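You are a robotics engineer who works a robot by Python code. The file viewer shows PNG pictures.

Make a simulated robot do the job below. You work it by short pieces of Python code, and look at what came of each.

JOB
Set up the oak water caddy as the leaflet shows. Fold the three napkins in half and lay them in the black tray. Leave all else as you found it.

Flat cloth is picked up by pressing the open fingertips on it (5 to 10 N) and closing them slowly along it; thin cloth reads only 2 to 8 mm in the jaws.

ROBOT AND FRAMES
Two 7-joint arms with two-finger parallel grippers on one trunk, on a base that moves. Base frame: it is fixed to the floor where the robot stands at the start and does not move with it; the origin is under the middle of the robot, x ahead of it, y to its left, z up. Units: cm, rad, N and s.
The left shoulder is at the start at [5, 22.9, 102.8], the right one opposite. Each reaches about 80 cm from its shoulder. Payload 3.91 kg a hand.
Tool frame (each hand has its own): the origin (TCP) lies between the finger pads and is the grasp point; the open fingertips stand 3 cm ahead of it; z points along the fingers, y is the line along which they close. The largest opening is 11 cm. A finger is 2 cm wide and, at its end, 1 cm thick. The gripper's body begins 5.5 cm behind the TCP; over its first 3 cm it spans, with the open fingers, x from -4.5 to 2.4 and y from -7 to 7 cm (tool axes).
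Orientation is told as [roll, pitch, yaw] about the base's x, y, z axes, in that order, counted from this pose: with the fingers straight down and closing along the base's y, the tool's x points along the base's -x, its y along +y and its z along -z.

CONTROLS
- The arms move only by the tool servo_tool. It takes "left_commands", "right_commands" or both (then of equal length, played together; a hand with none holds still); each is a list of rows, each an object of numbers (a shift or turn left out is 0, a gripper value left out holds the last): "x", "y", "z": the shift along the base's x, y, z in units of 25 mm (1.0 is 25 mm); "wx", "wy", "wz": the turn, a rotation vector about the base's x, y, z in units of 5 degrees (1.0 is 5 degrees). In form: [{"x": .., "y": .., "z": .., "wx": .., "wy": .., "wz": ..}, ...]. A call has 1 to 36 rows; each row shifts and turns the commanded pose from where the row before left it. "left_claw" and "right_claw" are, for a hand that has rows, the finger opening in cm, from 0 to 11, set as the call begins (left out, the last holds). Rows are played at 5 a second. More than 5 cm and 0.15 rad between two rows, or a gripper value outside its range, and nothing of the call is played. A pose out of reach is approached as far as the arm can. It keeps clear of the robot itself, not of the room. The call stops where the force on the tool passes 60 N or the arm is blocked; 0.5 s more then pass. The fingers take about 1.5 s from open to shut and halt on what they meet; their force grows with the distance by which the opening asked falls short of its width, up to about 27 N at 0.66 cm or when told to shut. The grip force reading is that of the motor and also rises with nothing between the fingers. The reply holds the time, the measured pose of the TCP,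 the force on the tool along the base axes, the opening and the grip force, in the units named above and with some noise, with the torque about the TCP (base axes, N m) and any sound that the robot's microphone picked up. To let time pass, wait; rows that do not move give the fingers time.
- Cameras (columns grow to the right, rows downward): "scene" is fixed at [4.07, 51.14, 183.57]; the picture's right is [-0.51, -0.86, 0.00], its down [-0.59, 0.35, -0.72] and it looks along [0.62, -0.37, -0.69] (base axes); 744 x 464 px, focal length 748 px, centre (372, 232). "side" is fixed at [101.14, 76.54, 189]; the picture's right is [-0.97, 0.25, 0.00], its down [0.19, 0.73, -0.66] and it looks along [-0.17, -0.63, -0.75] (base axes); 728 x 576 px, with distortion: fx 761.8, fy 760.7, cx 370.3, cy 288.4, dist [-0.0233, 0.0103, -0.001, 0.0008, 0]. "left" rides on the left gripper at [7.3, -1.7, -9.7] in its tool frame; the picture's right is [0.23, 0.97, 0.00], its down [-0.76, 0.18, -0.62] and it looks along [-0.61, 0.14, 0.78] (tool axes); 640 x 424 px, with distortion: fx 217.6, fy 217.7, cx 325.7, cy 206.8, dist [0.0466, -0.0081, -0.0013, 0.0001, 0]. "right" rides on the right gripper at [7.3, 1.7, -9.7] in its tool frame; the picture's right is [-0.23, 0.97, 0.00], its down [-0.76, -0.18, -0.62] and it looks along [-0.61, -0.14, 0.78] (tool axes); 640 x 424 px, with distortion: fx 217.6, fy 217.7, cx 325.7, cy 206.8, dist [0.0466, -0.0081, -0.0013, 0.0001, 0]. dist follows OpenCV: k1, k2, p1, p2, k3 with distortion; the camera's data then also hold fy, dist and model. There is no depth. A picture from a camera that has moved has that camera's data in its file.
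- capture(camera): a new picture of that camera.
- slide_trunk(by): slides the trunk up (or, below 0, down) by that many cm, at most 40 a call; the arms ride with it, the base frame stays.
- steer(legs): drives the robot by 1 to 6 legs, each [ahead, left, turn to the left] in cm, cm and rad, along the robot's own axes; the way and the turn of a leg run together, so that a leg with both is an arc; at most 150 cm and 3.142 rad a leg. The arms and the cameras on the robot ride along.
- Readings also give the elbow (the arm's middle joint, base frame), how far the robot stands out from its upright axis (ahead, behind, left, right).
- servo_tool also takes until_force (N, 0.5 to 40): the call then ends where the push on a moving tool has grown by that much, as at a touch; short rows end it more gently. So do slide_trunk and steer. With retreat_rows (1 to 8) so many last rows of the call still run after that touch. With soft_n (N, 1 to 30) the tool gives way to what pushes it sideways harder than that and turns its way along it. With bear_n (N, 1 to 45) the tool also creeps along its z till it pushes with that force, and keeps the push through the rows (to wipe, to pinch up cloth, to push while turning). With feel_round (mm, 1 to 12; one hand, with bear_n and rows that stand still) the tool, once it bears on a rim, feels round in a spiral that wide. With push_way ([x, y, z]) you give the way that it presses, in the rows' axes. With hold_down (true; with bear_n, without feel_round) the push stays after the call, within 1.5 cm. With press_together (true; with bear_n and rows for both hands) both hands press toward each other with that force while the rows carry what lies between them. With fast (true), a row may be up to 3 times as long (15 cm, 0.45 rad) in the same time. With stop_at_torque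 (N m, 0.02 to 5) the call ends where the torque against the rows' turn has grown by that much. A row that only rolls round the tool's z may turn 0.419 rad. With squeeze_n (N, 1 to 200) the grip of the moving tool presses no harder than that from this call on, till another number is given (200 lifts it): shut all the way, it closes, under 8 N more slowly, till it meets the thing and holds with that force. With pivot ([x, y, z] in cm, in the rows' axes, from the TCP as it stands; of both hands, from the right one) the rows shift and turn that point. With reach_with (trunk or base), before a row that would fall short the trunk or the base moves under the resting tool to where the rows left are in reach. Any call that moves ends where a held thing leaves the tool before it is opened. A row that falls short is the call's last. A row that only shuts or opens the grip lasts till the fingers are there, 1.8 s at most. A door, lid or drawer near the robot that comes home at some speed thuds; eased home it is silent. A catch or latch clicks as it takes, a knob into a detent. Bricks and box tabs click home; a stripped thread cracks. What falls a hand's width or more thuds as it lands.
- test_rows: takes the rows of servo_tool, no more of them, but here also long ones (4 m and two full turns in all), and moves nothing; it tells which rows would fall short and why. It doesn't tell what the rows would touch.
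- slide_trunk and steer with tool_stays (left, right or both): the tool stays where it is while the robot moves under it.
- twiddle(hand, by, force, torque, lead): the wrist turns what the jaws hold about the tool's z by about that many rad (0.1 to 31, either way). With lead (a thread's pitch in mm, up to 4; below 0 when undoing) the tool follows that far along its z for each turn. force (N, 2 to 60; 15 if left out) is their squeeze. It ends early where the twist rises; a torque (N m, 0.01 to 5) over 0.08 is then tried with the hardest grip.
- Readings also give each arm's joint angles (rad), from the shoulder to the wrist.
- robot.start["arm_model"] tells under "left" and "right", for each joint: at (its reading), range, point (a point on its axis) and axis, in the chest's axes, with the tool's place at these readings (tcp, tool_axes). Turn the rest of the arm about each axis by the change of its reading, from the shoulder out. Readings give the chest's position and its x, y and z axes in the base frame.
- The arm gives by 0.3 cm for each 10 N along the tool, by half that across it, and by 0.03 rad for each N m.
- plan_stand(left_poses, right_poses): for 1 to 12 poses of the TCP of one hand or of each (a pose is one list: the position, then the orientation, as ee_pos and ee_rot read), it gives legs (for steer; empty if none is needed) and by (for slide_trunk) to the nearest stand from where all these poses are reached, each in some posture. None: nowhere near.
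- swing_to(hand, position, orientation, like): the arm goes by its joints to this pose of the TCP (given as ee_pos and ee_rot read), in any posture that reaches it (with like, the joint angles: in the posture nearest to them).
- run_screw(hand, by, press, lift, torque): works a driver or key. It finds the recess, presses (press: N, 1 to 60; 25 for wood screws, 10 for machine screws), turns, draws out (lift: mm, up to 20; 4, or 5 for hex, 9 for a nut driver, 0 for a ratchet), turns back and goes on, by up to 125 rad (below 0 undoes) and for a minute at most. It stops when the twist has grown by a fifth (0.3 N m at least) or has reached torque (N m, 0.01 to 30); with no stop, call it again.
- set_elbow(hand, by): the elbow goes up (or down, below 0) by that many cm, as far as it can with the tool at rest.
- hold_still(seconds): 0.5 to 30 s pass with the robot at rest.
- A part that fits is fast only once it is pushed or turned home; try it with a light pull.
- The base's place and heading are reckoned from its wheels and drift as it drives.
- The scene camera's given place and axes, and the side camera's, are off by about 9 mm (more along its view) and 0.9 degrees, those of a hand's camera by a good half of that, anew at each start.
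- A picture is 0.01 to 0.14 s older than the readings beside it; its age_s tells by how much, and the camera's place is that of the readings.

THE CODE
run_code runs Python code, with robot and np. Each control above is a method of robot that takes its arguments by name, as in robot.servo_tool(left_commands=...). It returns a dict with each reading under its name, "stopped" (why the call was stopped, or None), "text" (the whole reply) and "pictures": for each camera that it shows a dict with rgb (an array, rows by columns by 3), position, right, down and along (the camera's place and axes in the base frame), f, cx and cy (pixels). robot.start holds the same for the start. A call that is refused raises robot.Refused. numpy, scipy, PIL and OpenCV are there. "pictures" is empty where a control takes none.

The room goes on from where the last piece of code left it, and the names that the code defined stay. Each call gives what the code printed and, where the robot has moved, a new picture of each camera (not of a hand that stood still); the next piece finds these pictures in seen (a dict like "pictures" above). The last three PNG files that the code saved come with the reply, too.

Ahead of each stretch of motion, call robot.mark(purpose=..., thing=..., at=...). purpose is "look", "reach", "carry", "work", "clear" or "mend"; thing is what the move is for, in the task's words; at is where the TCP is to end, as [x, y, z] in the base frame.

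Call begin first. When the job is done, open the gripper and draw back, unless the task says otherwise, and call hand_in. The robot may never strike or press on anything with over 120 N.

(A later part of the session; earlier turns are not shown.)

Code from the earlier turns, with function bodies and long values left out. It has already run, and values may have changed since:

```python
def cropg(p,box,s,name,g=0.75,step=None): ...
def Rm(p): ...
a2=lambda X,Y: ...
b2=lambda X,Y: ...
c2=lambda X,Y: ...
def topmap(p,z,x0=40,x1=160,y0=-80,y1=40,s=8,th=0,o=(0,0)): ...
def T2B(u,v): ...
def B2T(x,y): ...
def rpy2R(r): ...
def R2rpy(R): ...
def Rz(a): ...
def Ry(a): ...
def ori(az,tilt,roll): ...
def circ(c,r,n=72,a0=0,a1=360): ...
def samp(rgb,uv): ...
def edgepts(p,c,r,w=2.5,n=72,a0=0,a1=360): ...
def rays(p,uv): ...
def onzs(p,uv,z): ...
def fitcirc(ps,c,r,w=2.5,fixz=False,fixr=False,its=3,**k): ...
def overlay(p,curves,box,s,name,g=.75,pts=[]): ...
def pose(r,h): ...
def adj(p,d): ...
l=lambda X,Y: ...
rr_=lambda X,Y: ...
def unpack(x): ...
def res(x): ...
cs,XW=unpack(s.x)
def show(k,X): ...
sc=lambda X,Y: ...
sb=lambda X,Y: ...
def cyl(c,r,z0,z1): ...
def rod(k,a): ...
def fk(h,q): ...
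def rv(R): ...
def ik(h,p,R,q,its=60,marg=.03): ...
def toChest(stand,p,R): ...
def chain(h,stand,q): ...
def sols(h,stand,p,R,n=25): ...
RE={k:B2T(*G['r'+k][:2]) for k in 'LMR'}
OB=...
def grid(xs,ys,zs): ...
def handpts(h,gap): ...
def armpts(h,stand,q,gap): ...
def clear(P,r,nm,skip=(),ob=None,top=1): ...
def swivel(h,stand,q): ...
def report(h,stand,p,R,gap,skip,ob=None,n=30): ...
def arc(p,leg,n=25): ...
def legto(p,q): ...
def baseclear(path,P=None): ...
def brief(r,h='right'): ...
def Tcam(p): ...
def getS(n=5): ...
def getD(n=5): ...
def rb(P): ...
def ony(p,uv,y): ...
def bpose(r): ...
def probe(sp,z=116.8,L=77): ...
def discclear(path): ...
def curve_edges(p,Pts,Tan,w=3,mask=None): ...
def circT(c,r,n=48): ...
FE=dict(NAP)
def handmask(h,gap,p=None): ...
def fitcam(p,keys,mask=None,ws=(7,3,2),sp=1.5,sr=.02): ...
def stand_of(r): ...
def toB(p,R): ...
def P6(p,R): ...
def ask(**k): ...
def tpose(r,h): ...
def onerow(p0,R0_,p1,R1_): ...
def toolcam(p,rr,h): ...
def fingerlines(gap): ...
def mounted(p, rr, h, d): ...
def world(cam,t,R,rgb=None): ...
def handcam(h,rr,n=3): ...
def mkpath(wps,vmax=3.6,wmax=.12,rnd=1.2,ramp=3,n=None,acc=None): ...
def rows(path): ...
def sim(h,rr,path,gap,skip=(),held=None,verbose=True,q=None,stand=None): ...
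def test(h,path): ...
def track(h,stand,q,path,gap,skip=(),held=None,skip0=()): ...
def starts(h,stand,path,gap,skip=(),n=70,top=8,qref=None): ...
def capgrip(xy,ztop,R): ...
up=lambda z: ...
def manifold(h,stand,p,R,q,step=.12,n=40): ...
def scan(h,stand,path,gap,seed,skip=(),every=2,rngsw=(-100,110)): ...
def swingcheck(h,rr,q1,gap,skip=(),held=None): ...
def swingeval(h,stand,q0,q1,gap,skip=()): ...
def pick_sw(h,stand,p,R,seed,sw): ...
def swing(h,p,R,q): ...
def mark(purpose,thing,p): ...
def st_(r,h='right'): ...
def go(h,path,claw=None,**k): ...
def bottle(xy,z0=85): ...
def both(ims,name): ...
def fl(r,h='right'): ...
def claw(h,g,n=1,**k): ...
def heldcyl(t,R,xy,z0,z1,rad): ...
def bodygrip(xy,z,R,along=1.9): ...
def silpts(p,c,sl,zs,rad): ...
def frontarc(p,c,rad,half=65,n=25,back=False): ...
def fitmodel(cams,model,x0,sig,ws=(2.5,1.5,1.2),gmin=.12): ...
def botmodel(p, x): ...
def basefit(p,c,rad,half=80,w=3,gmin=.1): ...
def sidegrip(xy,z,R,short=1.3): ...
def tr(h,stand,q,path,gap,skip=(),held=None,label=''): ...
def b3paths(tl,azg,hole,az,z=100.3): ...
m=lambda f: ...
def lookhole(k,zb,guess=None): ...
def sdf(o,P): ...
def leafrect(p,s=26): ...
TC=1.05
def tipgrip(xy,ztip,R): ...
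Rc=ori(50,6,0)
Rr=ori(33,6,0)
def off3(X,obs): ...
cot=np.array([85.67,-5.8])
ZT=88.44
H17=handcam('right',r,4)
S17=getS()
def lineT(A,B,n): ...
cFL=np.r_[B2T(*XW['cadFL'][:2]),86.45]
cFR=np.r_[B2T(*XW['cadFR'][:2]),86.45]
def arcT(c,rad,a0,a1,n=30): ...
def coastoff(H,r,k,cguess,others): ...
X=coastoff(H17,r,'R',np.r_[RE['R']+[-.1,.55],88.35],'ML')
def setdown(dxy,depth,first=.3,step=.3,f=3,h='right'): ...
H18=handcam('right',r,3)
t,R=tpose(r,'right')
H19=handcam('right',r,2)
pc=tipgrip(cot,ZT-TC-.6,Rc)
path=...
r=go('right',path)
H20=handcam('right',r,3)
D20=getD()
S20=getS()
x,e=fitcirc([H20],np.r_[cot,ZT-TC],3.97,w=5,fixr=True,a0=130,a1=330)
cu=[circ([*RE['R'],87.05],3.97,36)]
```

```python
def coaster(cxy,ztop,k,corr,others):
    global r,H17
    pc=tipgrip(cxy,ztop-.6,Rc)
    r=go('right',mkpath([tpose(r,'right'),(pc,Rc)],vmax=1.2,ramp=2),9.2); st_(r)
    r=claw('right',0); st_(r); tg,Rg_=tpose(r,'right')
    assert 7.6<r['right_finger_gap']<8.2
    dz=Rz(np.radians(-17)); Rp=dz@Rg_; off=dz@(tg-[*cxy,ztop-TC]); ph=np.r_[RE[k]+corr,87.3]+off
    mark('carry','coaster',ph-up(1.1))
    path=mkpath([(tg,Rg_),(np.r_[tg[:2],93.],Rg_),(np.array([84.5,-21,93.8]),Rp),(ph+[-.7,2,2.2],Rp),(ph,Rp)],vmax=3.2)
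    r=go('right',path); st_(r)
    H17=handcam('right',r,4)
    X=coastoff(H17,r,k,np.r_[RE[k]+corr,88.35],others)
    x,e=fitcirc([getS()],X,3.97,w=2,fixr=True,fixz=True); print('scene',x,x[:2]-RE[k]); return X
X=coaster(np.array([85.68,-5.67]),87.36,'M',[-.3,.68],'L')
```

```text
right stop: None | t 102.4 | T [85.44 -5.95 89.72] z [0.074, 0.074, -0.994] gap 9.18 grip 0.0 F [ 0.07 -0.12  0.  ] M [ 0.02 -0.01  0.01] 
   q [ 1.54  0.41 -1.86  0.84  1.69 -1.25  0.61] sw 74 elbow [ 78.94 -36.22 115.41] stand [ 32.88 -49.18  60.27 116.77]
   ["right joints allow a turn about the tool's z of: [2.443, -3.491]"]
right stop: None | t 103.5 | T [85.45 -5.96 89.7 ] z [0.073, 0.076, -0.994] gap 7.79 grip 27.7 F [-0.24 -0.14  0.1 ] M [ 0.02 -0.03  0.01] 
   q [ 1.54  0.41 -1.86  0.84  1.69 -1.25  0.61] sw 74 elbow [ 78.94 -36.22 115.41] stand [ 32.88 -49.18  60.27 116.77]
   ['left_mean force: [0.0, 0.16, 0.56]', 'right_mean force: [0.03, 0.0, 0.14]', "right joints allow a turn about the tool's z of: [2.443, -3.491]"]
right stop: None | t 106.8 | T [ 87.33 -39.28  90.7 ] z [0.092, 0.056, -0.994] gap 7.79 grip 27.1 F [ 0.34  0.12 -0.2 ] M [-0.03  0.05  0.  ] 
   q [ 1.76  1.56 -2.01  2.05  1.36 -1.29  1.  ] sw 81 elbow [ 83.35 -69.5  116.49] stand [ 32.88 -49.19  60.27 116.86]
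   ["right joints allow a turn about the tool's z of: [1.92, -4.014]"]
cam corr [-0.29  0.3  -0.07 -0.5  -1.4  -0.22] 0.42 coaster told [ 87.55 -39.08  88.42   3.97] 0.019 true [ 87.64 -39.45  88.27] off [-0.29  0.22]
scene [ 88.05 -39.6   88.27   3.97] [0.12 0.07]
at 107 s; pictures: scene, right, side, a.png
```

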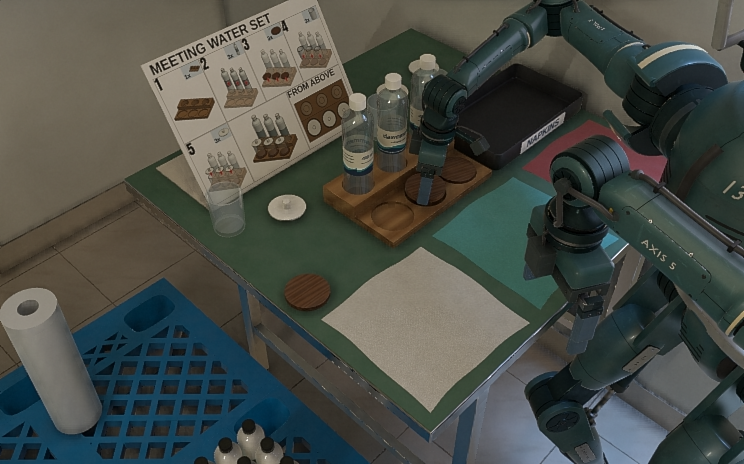

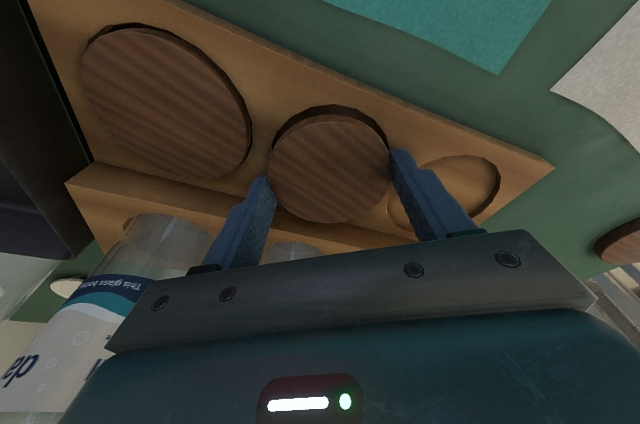

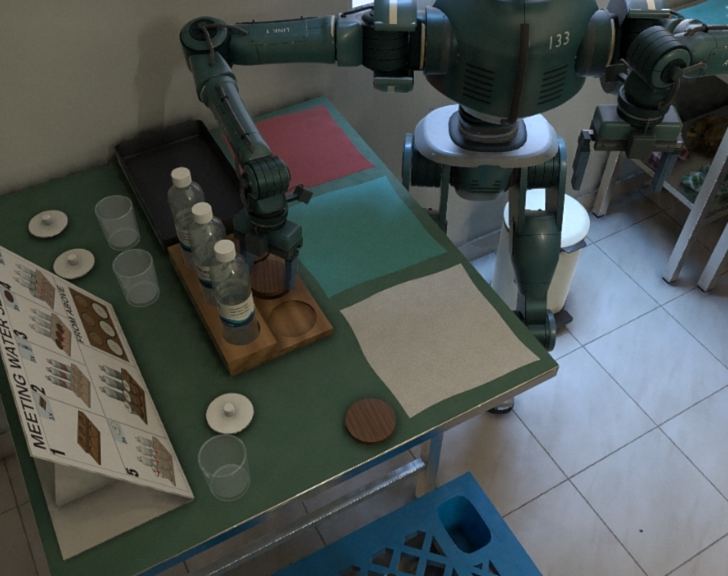

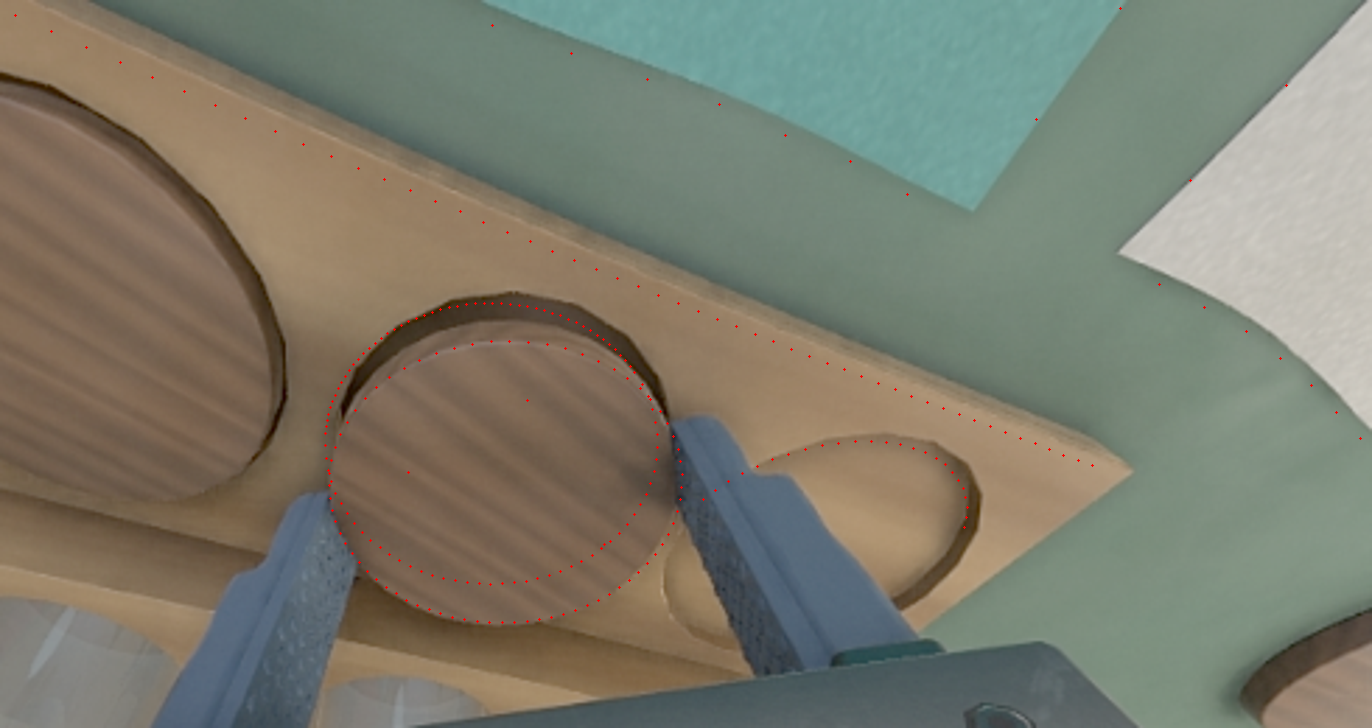

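```python
D0H=np.r_[.42,-.51,-.03,np.radians([-.87,.26,-.18])]
def coastoff(H,r,k,cguess,others):
    global D0H
    FE['tmp0']=arcT([*RE[k],86.45],4.12,150,275,50); ks=['tmp0','teal','white']
    for j,o in enumerate(others): FE['tmp%d'%(j+1)]=arcT([*RE[o],86.45],4.12,170,260,25); ks.append('tmp%d'%(j+1))
    FE['edge']=lineT(cFL+[0,-1,0],cFR+[0,1,0],60)
    m=handmask('right',r['right_finger_gap'])
    q,d,ob,e=fitcam(adj(H,D0H),ks,m,ws=(5,2.5,1.5),sp=.3,sr=.005)
    x,e2=fitcirc([H],cguess,3.97,w=6,fixr=True); 
    X=q['position']+Rm(q).T@Rm(H)@(x[:3]-H['position']); D0H=D0H+d
    print('cam corr',D0H*[1,1,1,57.3,57.3,57.3],round(e,2),'coaster told',x,round(e2,3),'true',X,'off',X[:2]-RE[k])
    overlay(q,[FE[k_][0] for k_ in ks+['edge']]+[circ(X,3.97),circ([*RE[k],86.45],4.12)],(150,0,640,260),2.8,'a.png',g=.55); return X
X=coastoff(H17,r,'M',np.r_[87.55,-39.08,88.42],'L')
```

```text
cam corr [ 0.38 -0.43 -0.05 -0.77  0.15 -0.24] 0.21 coaster told [ 87.5  -39.06  88.47   3.97] 0.018 true [ 87.87 -39.67  88.35] off [-0.06  0.  ]
at 107 s; pictures: a.png
```

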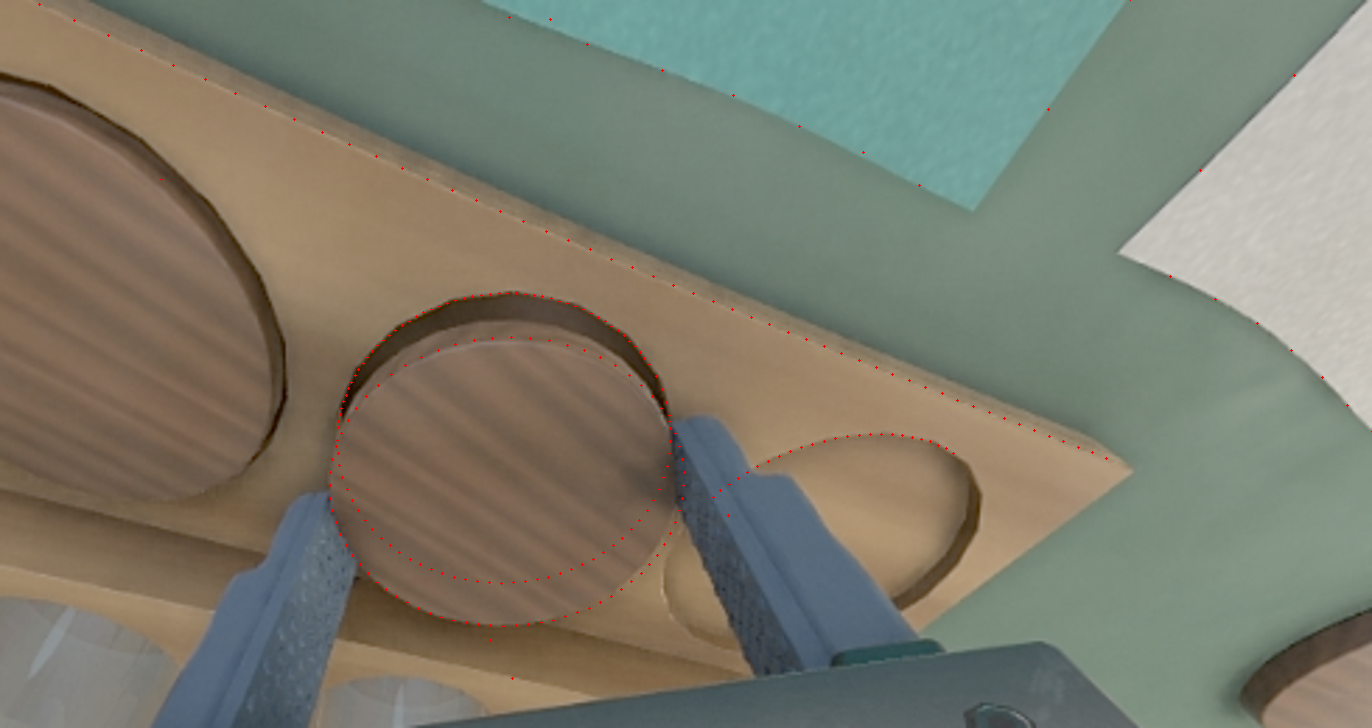

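```python
r=setdown([0.,-.02],1.0,first=.34,step=.33)
t,R=tpose(r,'right'); H18=handcam('right',r,2)
assert t[2]<89.8
mark('clear','coaster',t+up(3))
r=claw('right',8.6); st_(r)
H19=handcam('right',r,2)
pc=tipgrip(cot,ZT-2*TC-.6,Rc)
mark('reach','coaster',pc)
path=mkpath([tpose(r,'right'),(t+[-.5,1,3.2],R),(np.array([84.5,-21,94]),Rr),(pc+[0,-1,3.8],Rc),(pc+up(2.3),Rc)],vmax=3.4)
r=go('right',path); st_(r)
H20=handcam('right',r,3); D20=getD(); S20=getS()
x,e=fitcirc([H20],np.r_[85.68,-5.6,ZT-2*TC],3.97,w=5,fixr=True,a0=130,a1=330); print(x,e)
both([cropg(H19,(230,70,430,240),3.5,'a.png',g=.55),overlay(H20,[circ(x[:3],3.97)],(230,50,430,220),3.5,'a.png',g=.55)],'a.png')
print(fitcirc([D20,S20],np.r_[RE['M'],86.95],3.97,w=1.5,fixr=True))
```

```text
right stop: None | t 107.7 | T [ 87.32 -39.3   89.75] z [0.091, 0.056, -0.994] gap 7.79 grip 27.0 F [-0.07  0.12  0.1 ] M [-0.02 -0.01  0.  ] 
   q [ 1.74  1.55 -2.03  2.04  1.35 -1.26  1.01] sw 80 elbow [ 83.4  -69.3  116.41] stand [ 32.88 -49.18  60.27 116.86]
   ["right joints allow a turn about the tool's z of: [1.92, -4.014]"]
went down 0.9500000000000028
right stop: None | t 108.3 | T [ 87.33 -39.29  89.76] z [0.091, 0.056, -0.994] gap 8.57 grip 0.1 F [ 0.41 -0.42  0.5 ] M [-0.    0.02  0.01] 
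   q [ 1.74  1.55 -2.03  2.04  1.35 -1.26  1.01] sw 80 elbow [ 83.4  -69.3  116.41] stand [ 32.88 -49.17  60.27 116.86]
   ['left_mean force: [0.05, 0.28, 0.85]', 'right_mean force: [0.36, -0.35, 0.28]', "right joints allow a turn about the tool's z of: [1.92, -4.014]"]
right stop: None | t 111.6 | T [85.53 -6.   90.93] z [0.068, 0.075, -0.995] gap 8.57 grip 0.1 F [ 0.07 -0.12  0.4 ] M [ 0.01 -0.    0.  ] 
   q [ 1.57  0.42 -1.86  0.85  1.7  -1.26  0.61] sw 74 elbow [ 79.13 -36.36 116.11] stand [ 32.88 -49.18  60.27 116.79]
   ["right joints allow a turn about the tool's z of: [2.443, -3.491]"]
[85.7  -5.6  86.2   3.97] 0.008635339132451106
(array([ 87.89, -39.81,  86.7 ,   3.97]), np.float64(0.06940839784684014))
at 112 s; pictures: scene, right, side, a.png
```

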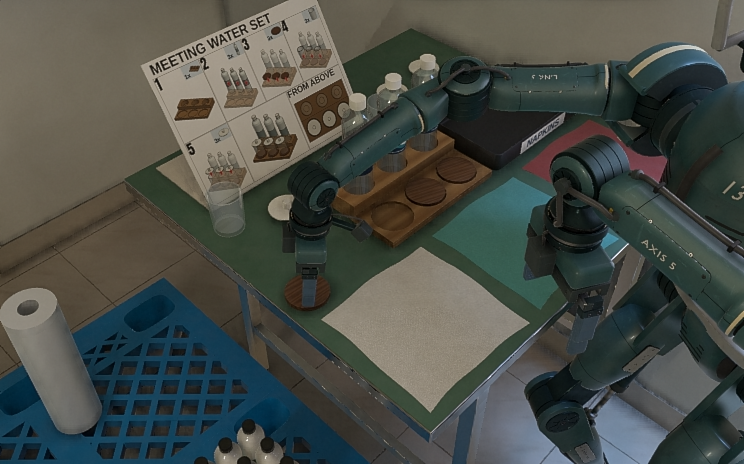

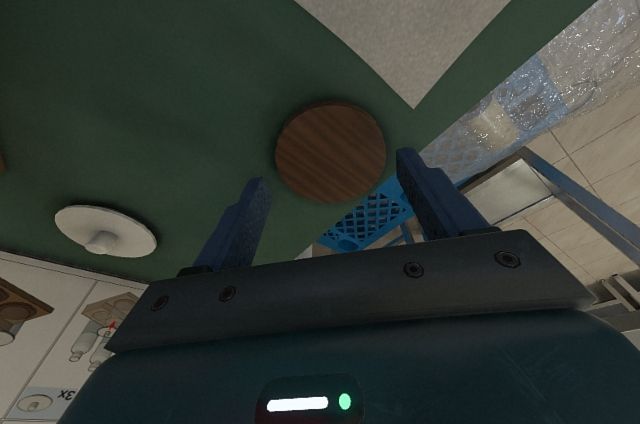

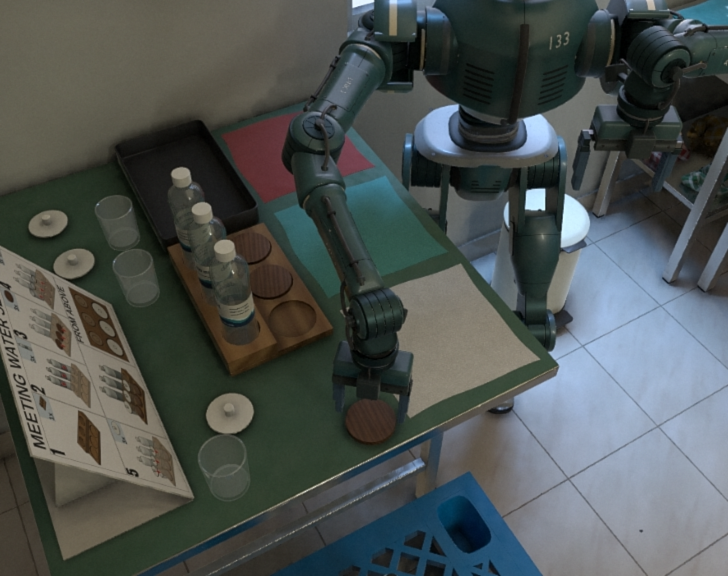

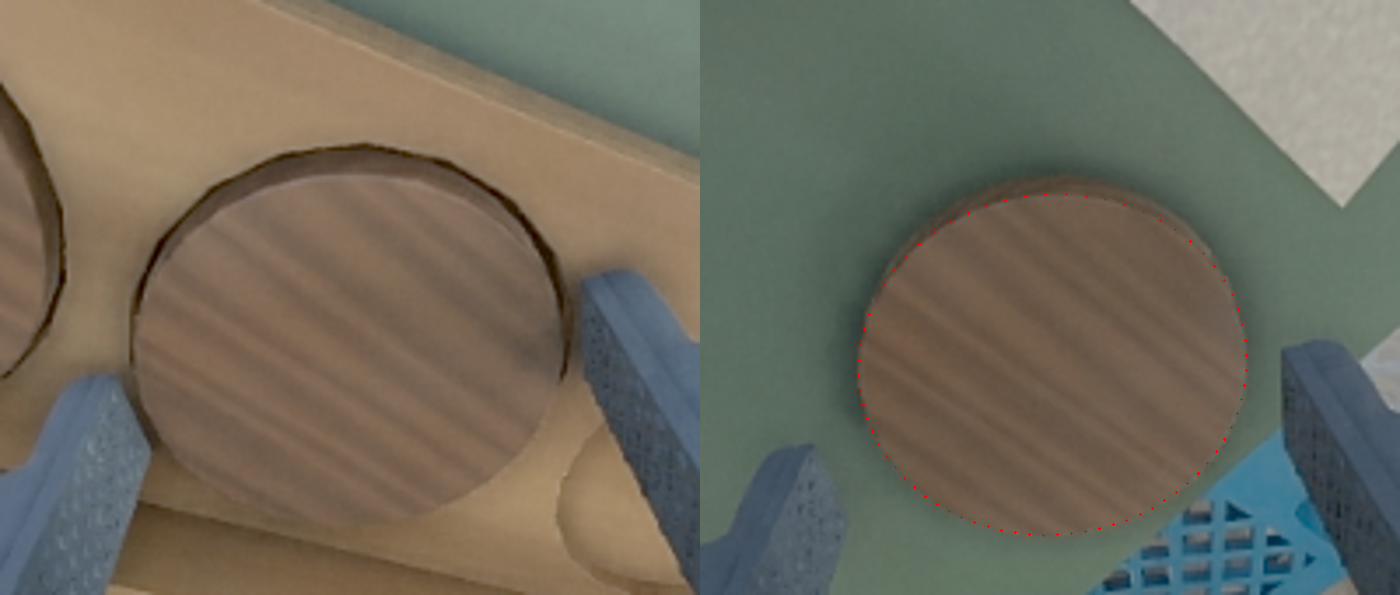

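```python
X=coaster(np.array([85.7,-5.6]),86.27,'L',[-.25,.62],'')
```

```text
right stop: None | t 113.0 | T [85.43 -5.85 88.67] z [0.066, 0.084, -0.994] gap 9.18 grip 0.1 F [-0.24 -0.14 -0.1 ] M [ 0.01 -0.03  0.  ] 
   q [ 1.54  0.4  -1.9   0.83  1.72 -1.21  0.6 ] sw 72 elbow [ 78.8  -35.98 115.2 ] stand [ 32.89 -49.23  60.27 116.88]
   ["right joints allow a turn about the tool's z of: [2.443, -3.491]"]
right stop: None | t 114.0 | T [85.42 -5.86 88.65] z [0.067, 0.083, -0.994] gap 7.79 grip 26.7 F [ 0.29 -0.08  0.1 ] M [-0.01 -0.01  0.  ] 
   q [ 1.53  0.4  -1.9   0.83  1.72 -1.21  0.6 ] sw 72 elbow [ 78.8  -35.98 115.2 ] stand [ 32.89 -49.22  60.27 116.88]
   ['left_mean force: [0.01, 0.3, 0.61]', 'right_mean force: [0.06, -0.01, 0.08]', "right joints allow a turn about the tool's z of: [2.443, -3.491]"]
right stop: None | t 117.1 | T [ 87.38 -29.66  90.77] z [0.084, 0.059, -0.995] gap 7.79 grip 27.1 F [-0.29 -0.34 -0.2 ] M [ 0.05 -0.03  0.  ] 
   q [ 1.77  1.22 -2.05  1.83  1.47 -1.22  1.1 ] sw 76 elbow [ 86.03 -59.55 118.4 ] stand [ 32.89 -49.22  60.27 116.83]
   ["right joints allow a turn about the tool's z of: [1.92, -4.014]"]
cam corr [ 0.31 -0.35 -0.09 -0.64  0.11 -0.29] 0.21 coaster told [ 87.64 -29.45  88.34   3.97] 0.013 true [ 87.94 -29.98  88.2 ] off [0.01 0.17]
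scene [ 87.98 -29.95  88.2    3.97] [0.04 0.2 ]
at 117 s; pictures: scene, right, side, a.png
```

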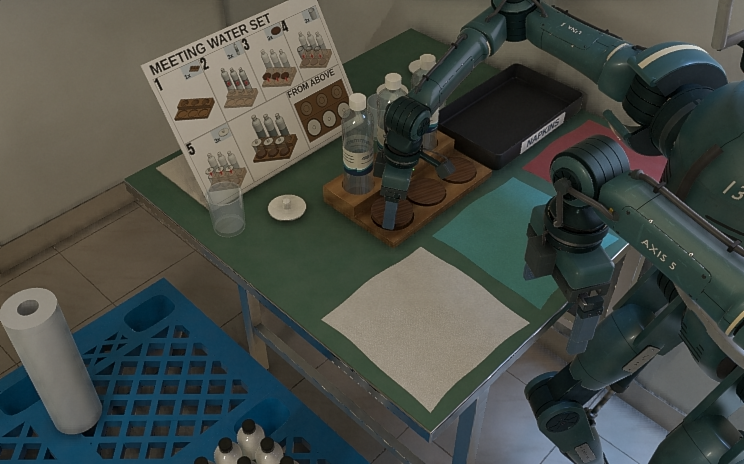

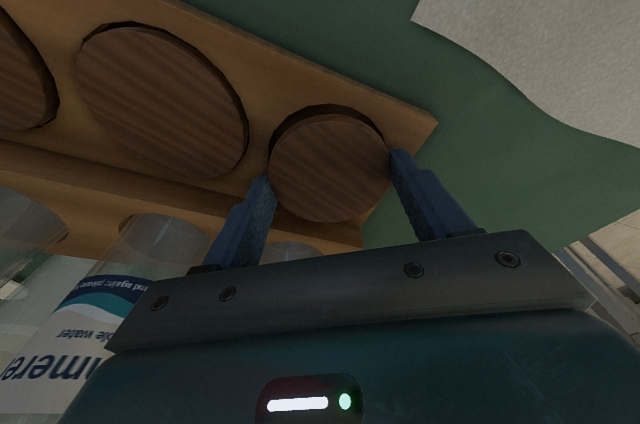

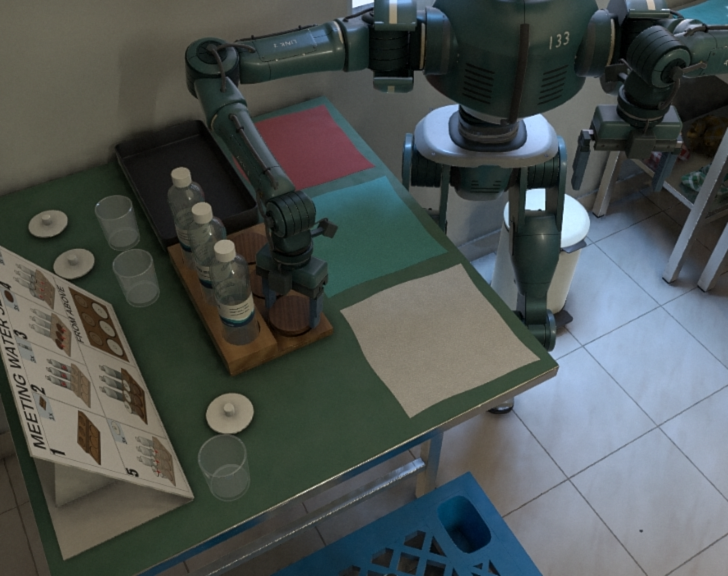

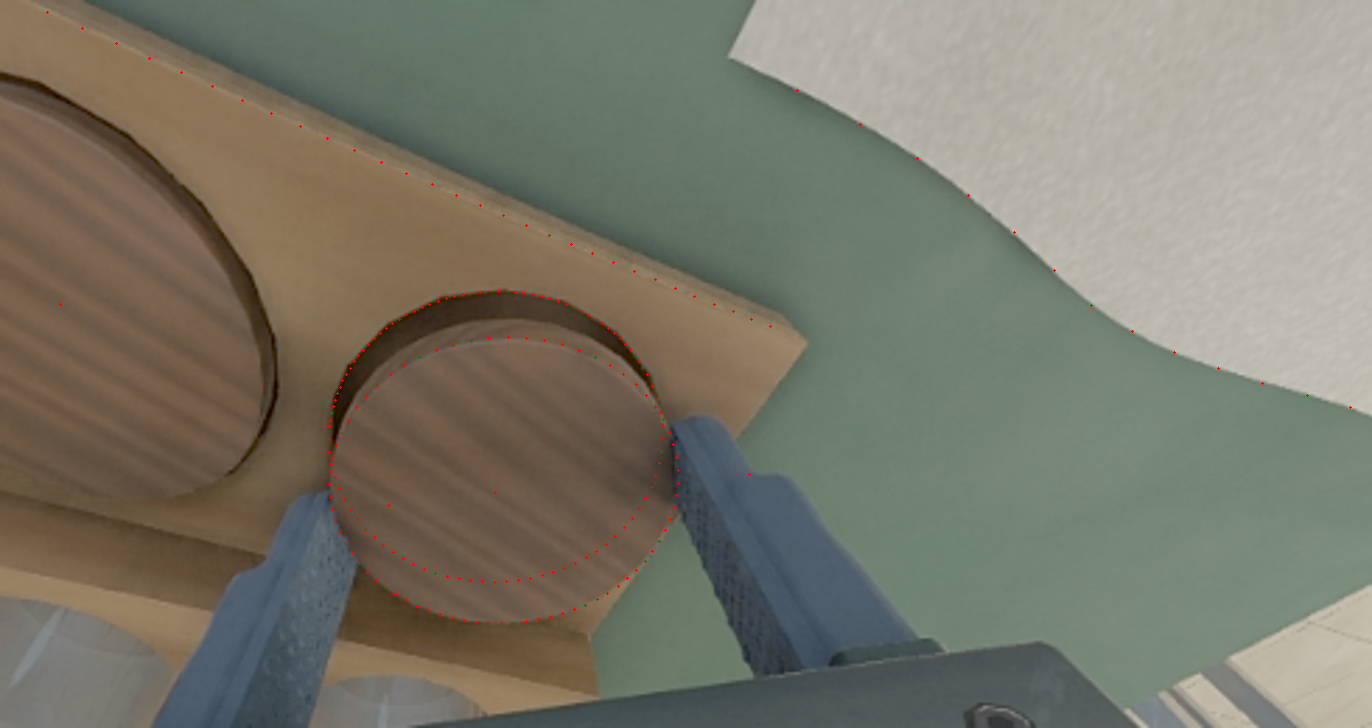

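```python
r=setdown([-.02,-.18],1.0,first=.34,step=.33)
t,R=tpose(r,'right')
assert t[2]<89.9
mark('clear','coaster',t+up(3))
r=claw('right',8.6); st_(r)
H19=handcam('right',r,2); cropg(H19,(40,0,480,260),3,'a.png',g=.55)
OB.pop('CO'); OB['cadL']=('box',82.8,93,-54.5,-24.8,85,87.0)
def glassgrip(xy,R,ztop=93.55,depth=2.0,along=1.6): return np.array([xy[0],xy[1],ztop-depth])-along*R[:,2]
stand=stand_of(r)
for zc in (116.8,109):
  s2=(*stand[:3],zc)
  for az,tl in ((15,60),(25,55),(30,50),(20,65)):
    Rg=ori(az,tl,0); pg=glassgrip((109.0,-6.7),Rg)
    M=manifold('right',s2,pg,Rg,[1.6,.5,-1.9,.8,.9,-.6,1.3])
    print(zc,az,tl,[(round(swivel('right',s2,q)),round(q[3],2),clear(*armpts('right',s2,q,9),['GL'])) for q in M[::5] if 20<swivel('right',s2,q)<100])
```

```text
right stop: None | t 118.1 | T [ 87.38 -29.87  89.76] z [0.083, 0.058, -0.995] gap 7.79 grip 26.7 F [0.03 0.1  0.  ] M [-0.02  0.01  0.  ] 
   q [ 1.75  1.22 -2.05  1.83  1.46 -1.2   1.1 ] sw 75 elbow [ 86.14 -59.57 118.12] stand [ 32.89 -49.22  60.27 116.83]
   ["right joints allow a turn about the tool's z of: [1.92, -4.014]"]
went down 1.009999999999991
right stop: None | t 118.7 | T [ 87.39 -29.86  89.76] z [0.083, 0.058, -0.995] gap 8.57 grip 0.0 F [-0.03 -0.1   0.  ] M [ 0.01 -0.01  0.  ] 
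   q [ 1.75  1.22 -2.05  1.83  1.46 -1.2   1.1 ] sw 75 elbow [ 86.14 -59.57 118.12] stand [ 32.89 -49.22  60.27 116.83]
   ['left_mean force: [-0.36, 0.34, 0.87]', 'right_mean force: [0.13, 0.01, 0.0]', "right joints allow a turn about the tool's z of: [1.92, -4.014]"]
116.8 15 60 [(46, np.float64(0.55), (3.2, 'table', 'cam')), (71, np.float64(0.55), (3.2, 'table', 'cam')), (96, np.float64(0.55), (3.2, 'table', 'cam'))]
116.8 25 55 [(47, np.float64(0.69), (3.7, 'B3', 'fore')), (72, np.float64(0.69), (2.6, 'B3', 'fore')), (96, np.float64(0.69), (2.3, 'B3', 'fore'))]
116.8 30 50 [(44, np.float64(0.66), (3.1, 'B3', 'fore')), (68, np.float64(0.66), (2.0, 'B3', 'fore')), (92, np.float64(0.66), (1.3, 'B3', 'fore'))]
116.8 20 65 [(45, np.float64(0.7), (2.0, 'table', 'cam')), (70, np.float64(0.7), (2.0, 'table', 'cam')), (94, np.float64(0.7), (2.0, 'table', 'cam'))]
109 15 60 [(49, np.float64(0.74), (3.2, 'table', 'cam')), (73, np.float64(0.74), (3.2, 'table', 'cam')), (97, np.float64(0.74), (3.2, 'table', 'cam'))]
109 25 55 [(52, np.float64(0.82), (2.6, 'B3', 'fore')), (75, np.float64(0.82), (1.5, 'B3', 'fore')), (97, np.float64(0.82), (1.5, 'B3', 'fore'))]
109 30 50 [(48, np.float64(0.78), (2.0, 'B3', 'fore')), (71, np.float64(0.78), (0.7, 'B3', 'fore')), (94, np.float64(0.78), (0.3, 'B3', 'fore'))]
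109 20 65 [(53, np.float64(0.87), (2.0, 'table', 'cam')), (76, np.float64(0.87), (2.0, 'table', 'cam')), (99, np.float64(0.87), (2.0, 'table', 'cam'))]
at 119 s; pictures: scene, right, side, a.png
```

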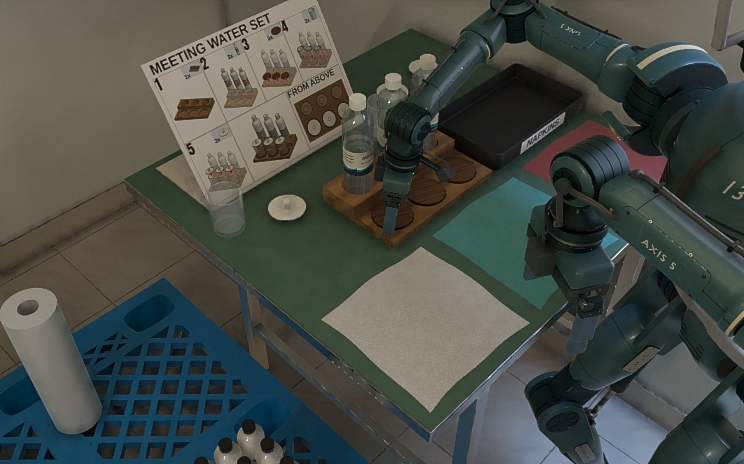

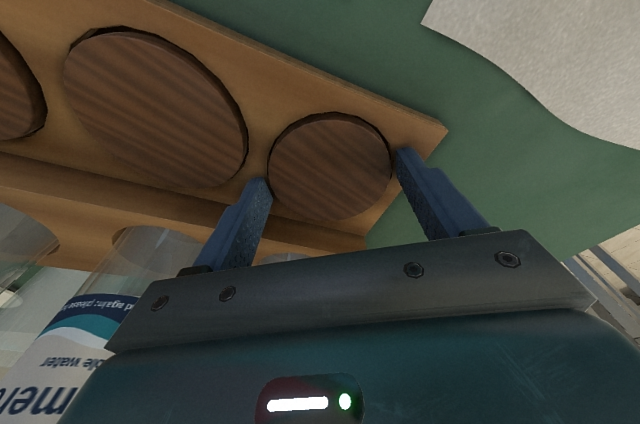

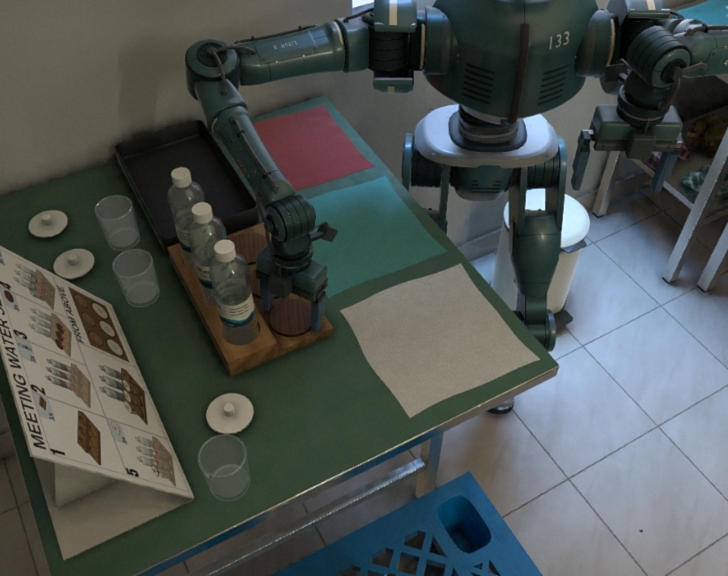

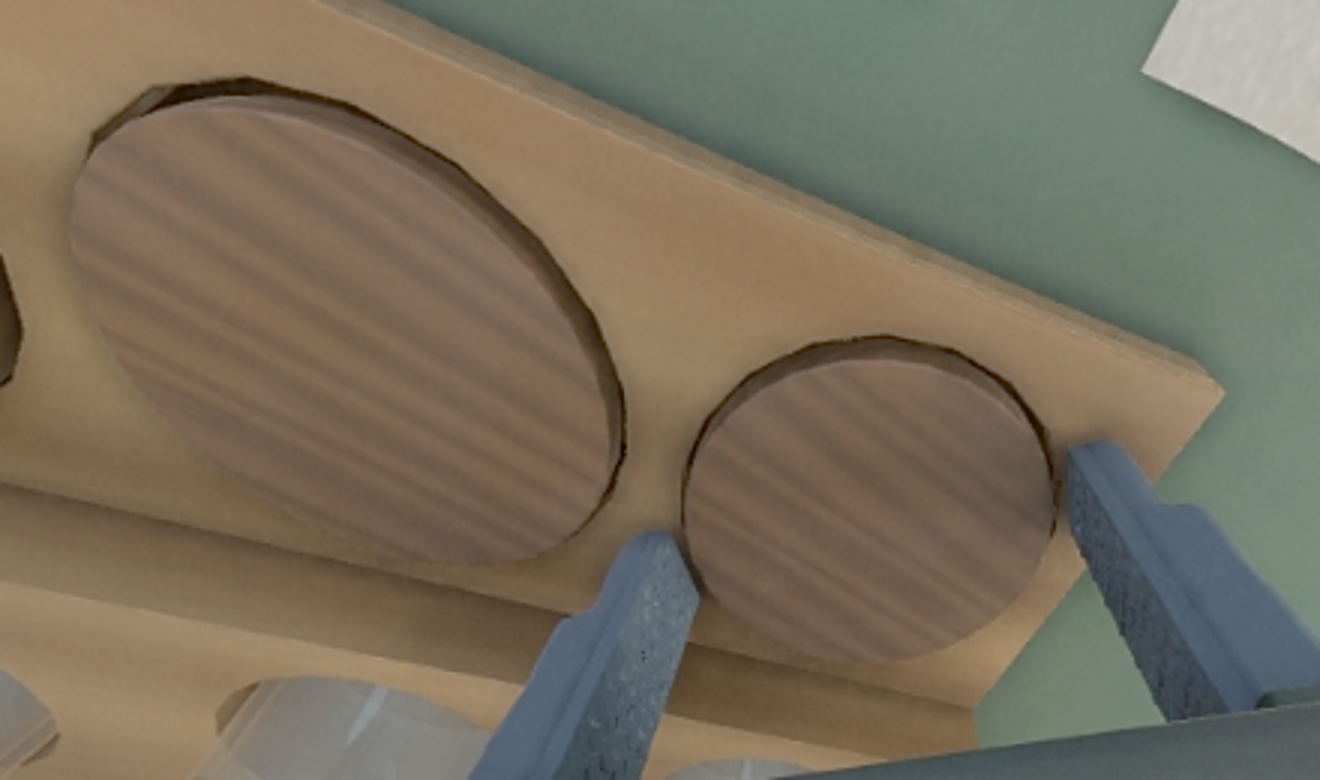

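```python
t,R=tpose(r,'right'); q0=np.array(r['right_joint angles']); stand=stand_of(r)
gl=np.array([108.95,-6.7]); Rg=ori(20,57,0); pg=glassgrip(gl,Rg,93.8,depth=2.2,along=1.3); pp=pg-5.5*Rg[:,2]+up(1.5)
pa=mkpath([(t,R),(t+[-.5,1,3.5],R),(np.array([88,-19,98.5]),ori(28,28,0)),(np.array([96,-11,99]),ori(20,50,0)),(pp,Rg)],vmax=3.2)
Q=tr('right',stand,q0,pa[2:],9.4,label='reach')
Q=tr('right',stand,Q[-1],mkpath([(pp,Rg),(pg,Rg)],vmax=1.5),9.4,['GL'],label='in')
hb=heldcyl(pg,Rg,gl,85.2,93.8,3.4)
dz=Rz(np.radians(5)); Rp=dz@Rg; off=dz@(pg-[*gl,85.25]); ph=np.r_[RE['L']+[-.3,.5],88]+off
pb=mkpath([(pg,Rg),(pg+[-1,-.3,5.5],Rg),(np.array([90,-14,99.5]),Rg),(np.array([84.8,-25,98.5]),Rp),(ph,Rp),(ph-up(1),Rp)],vmax=3)
Q=tr('right',stand,Q[-1],pb,7,['GL','table','cadL'],hb,label='carry')
test('right',pa+mkpath([(pp,Rg),(pg,Rg)],vmax=3)[1:])
```

```text
reach mg 0.49 sp 0.13 12 rows; ik err 0.000 end q [ 1.64  0.62 -2.07  1.06  0.74 -0.97  1.65] sw 65 elbow [ 82.7  -41.69 117.56] [(1.6, 'cadL', 'finger', 0), (1.8, 'cadH', 'finger', 0), (2.5, 'B3', 'body', 0), (2.5, 'GL', 'finger', 12)]
in mg 0.49 sp 0.09 8 rows; ik err 0.000 end q [ 1.46  0.46 -2.04  0.61  0.84 -0.74  1.5 ] sw 62 elbow [ 79.77 -37.59 112.81] [(3.9, 'table', 'cam', 8), (4.2, 'B3', 'fore', 6), (4.7, 'leaf', 'finger', 8), (4.8, 'LC', 'finger', 7)]
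carry mg 0.21 sp 0.18 18 rows; ik err 0.000 end q [ 1.78  1.21 -2.32  2.3   0.26 -1.47  2.04] sw 70 elbow [ 86.1  -59.73 118.08] [(1.9, 'cadH', 'held', 18), (2.1, 'leaf', 'held', 0), (3.3, 'B3', 'held', 18), (4.1, 'LC', 'held', 5)]
test: every row is in reach
at 119 s; pictures: scene, side
```

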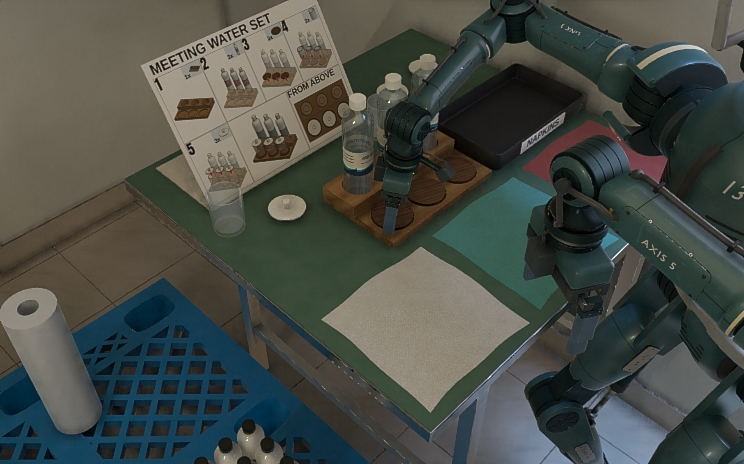

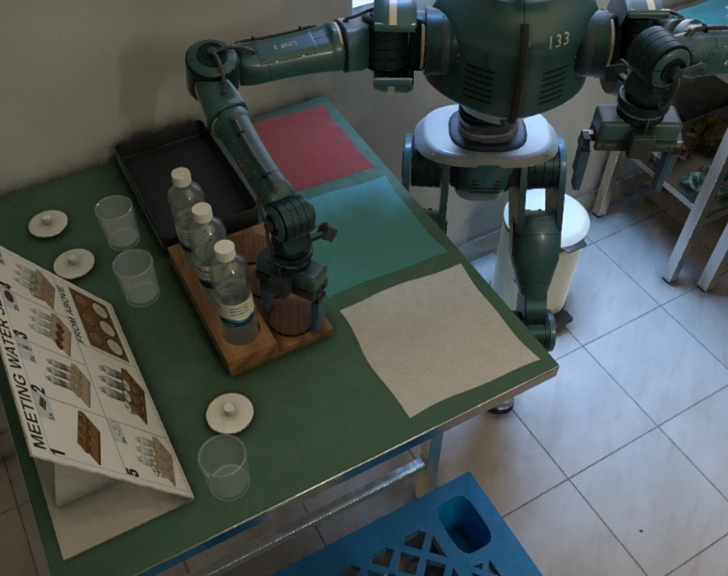

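```python
mark('reach','glass',pg)
r=go('right',pa); st_(r)
H21=handcam('right',r,3); D21=getD(); S21=getS()
def glass(xy,z0=85): return [circ([*xy,z0],3.0,40),circ([*xy,z0+8.55],3.4,40)]
overlay(H21,glass(gl,85.25)+fl(r),(200,0,460,240),4.5,'a.png',g=.55)
both([overlay(D21,fl(r)+glass((109.07,-7.2)),(185,385,295,505),7,'b.png',g=.6),overlay(S21,fl(r)+glass((109.07,-7.2)),(195,135,295,245),7,'b.png',g=.6)],'b.png')
```

```text
right stop: None | t 122.0 | T [103.53  -8.64  96.81] z [0.793, 0.286, -0.539] gap 8.57 grip 0.1 F [-0.44 -0.09 -0.3 ] M [ 0.01 -0.07  0.  ] 
   q [ 1.63  0.62 -2.06  1.07  0.73 -0.97  1.66] sw 65 elbow [ 82.7  -41.63 117.51] stand [ 32.87 -49.22  60.27 116.83]
   ["right joints allow a turn about the tool's z of: [1.571, -4.712]"]
at 122 s; pictures: scene, right, side, a.png, b.png
```

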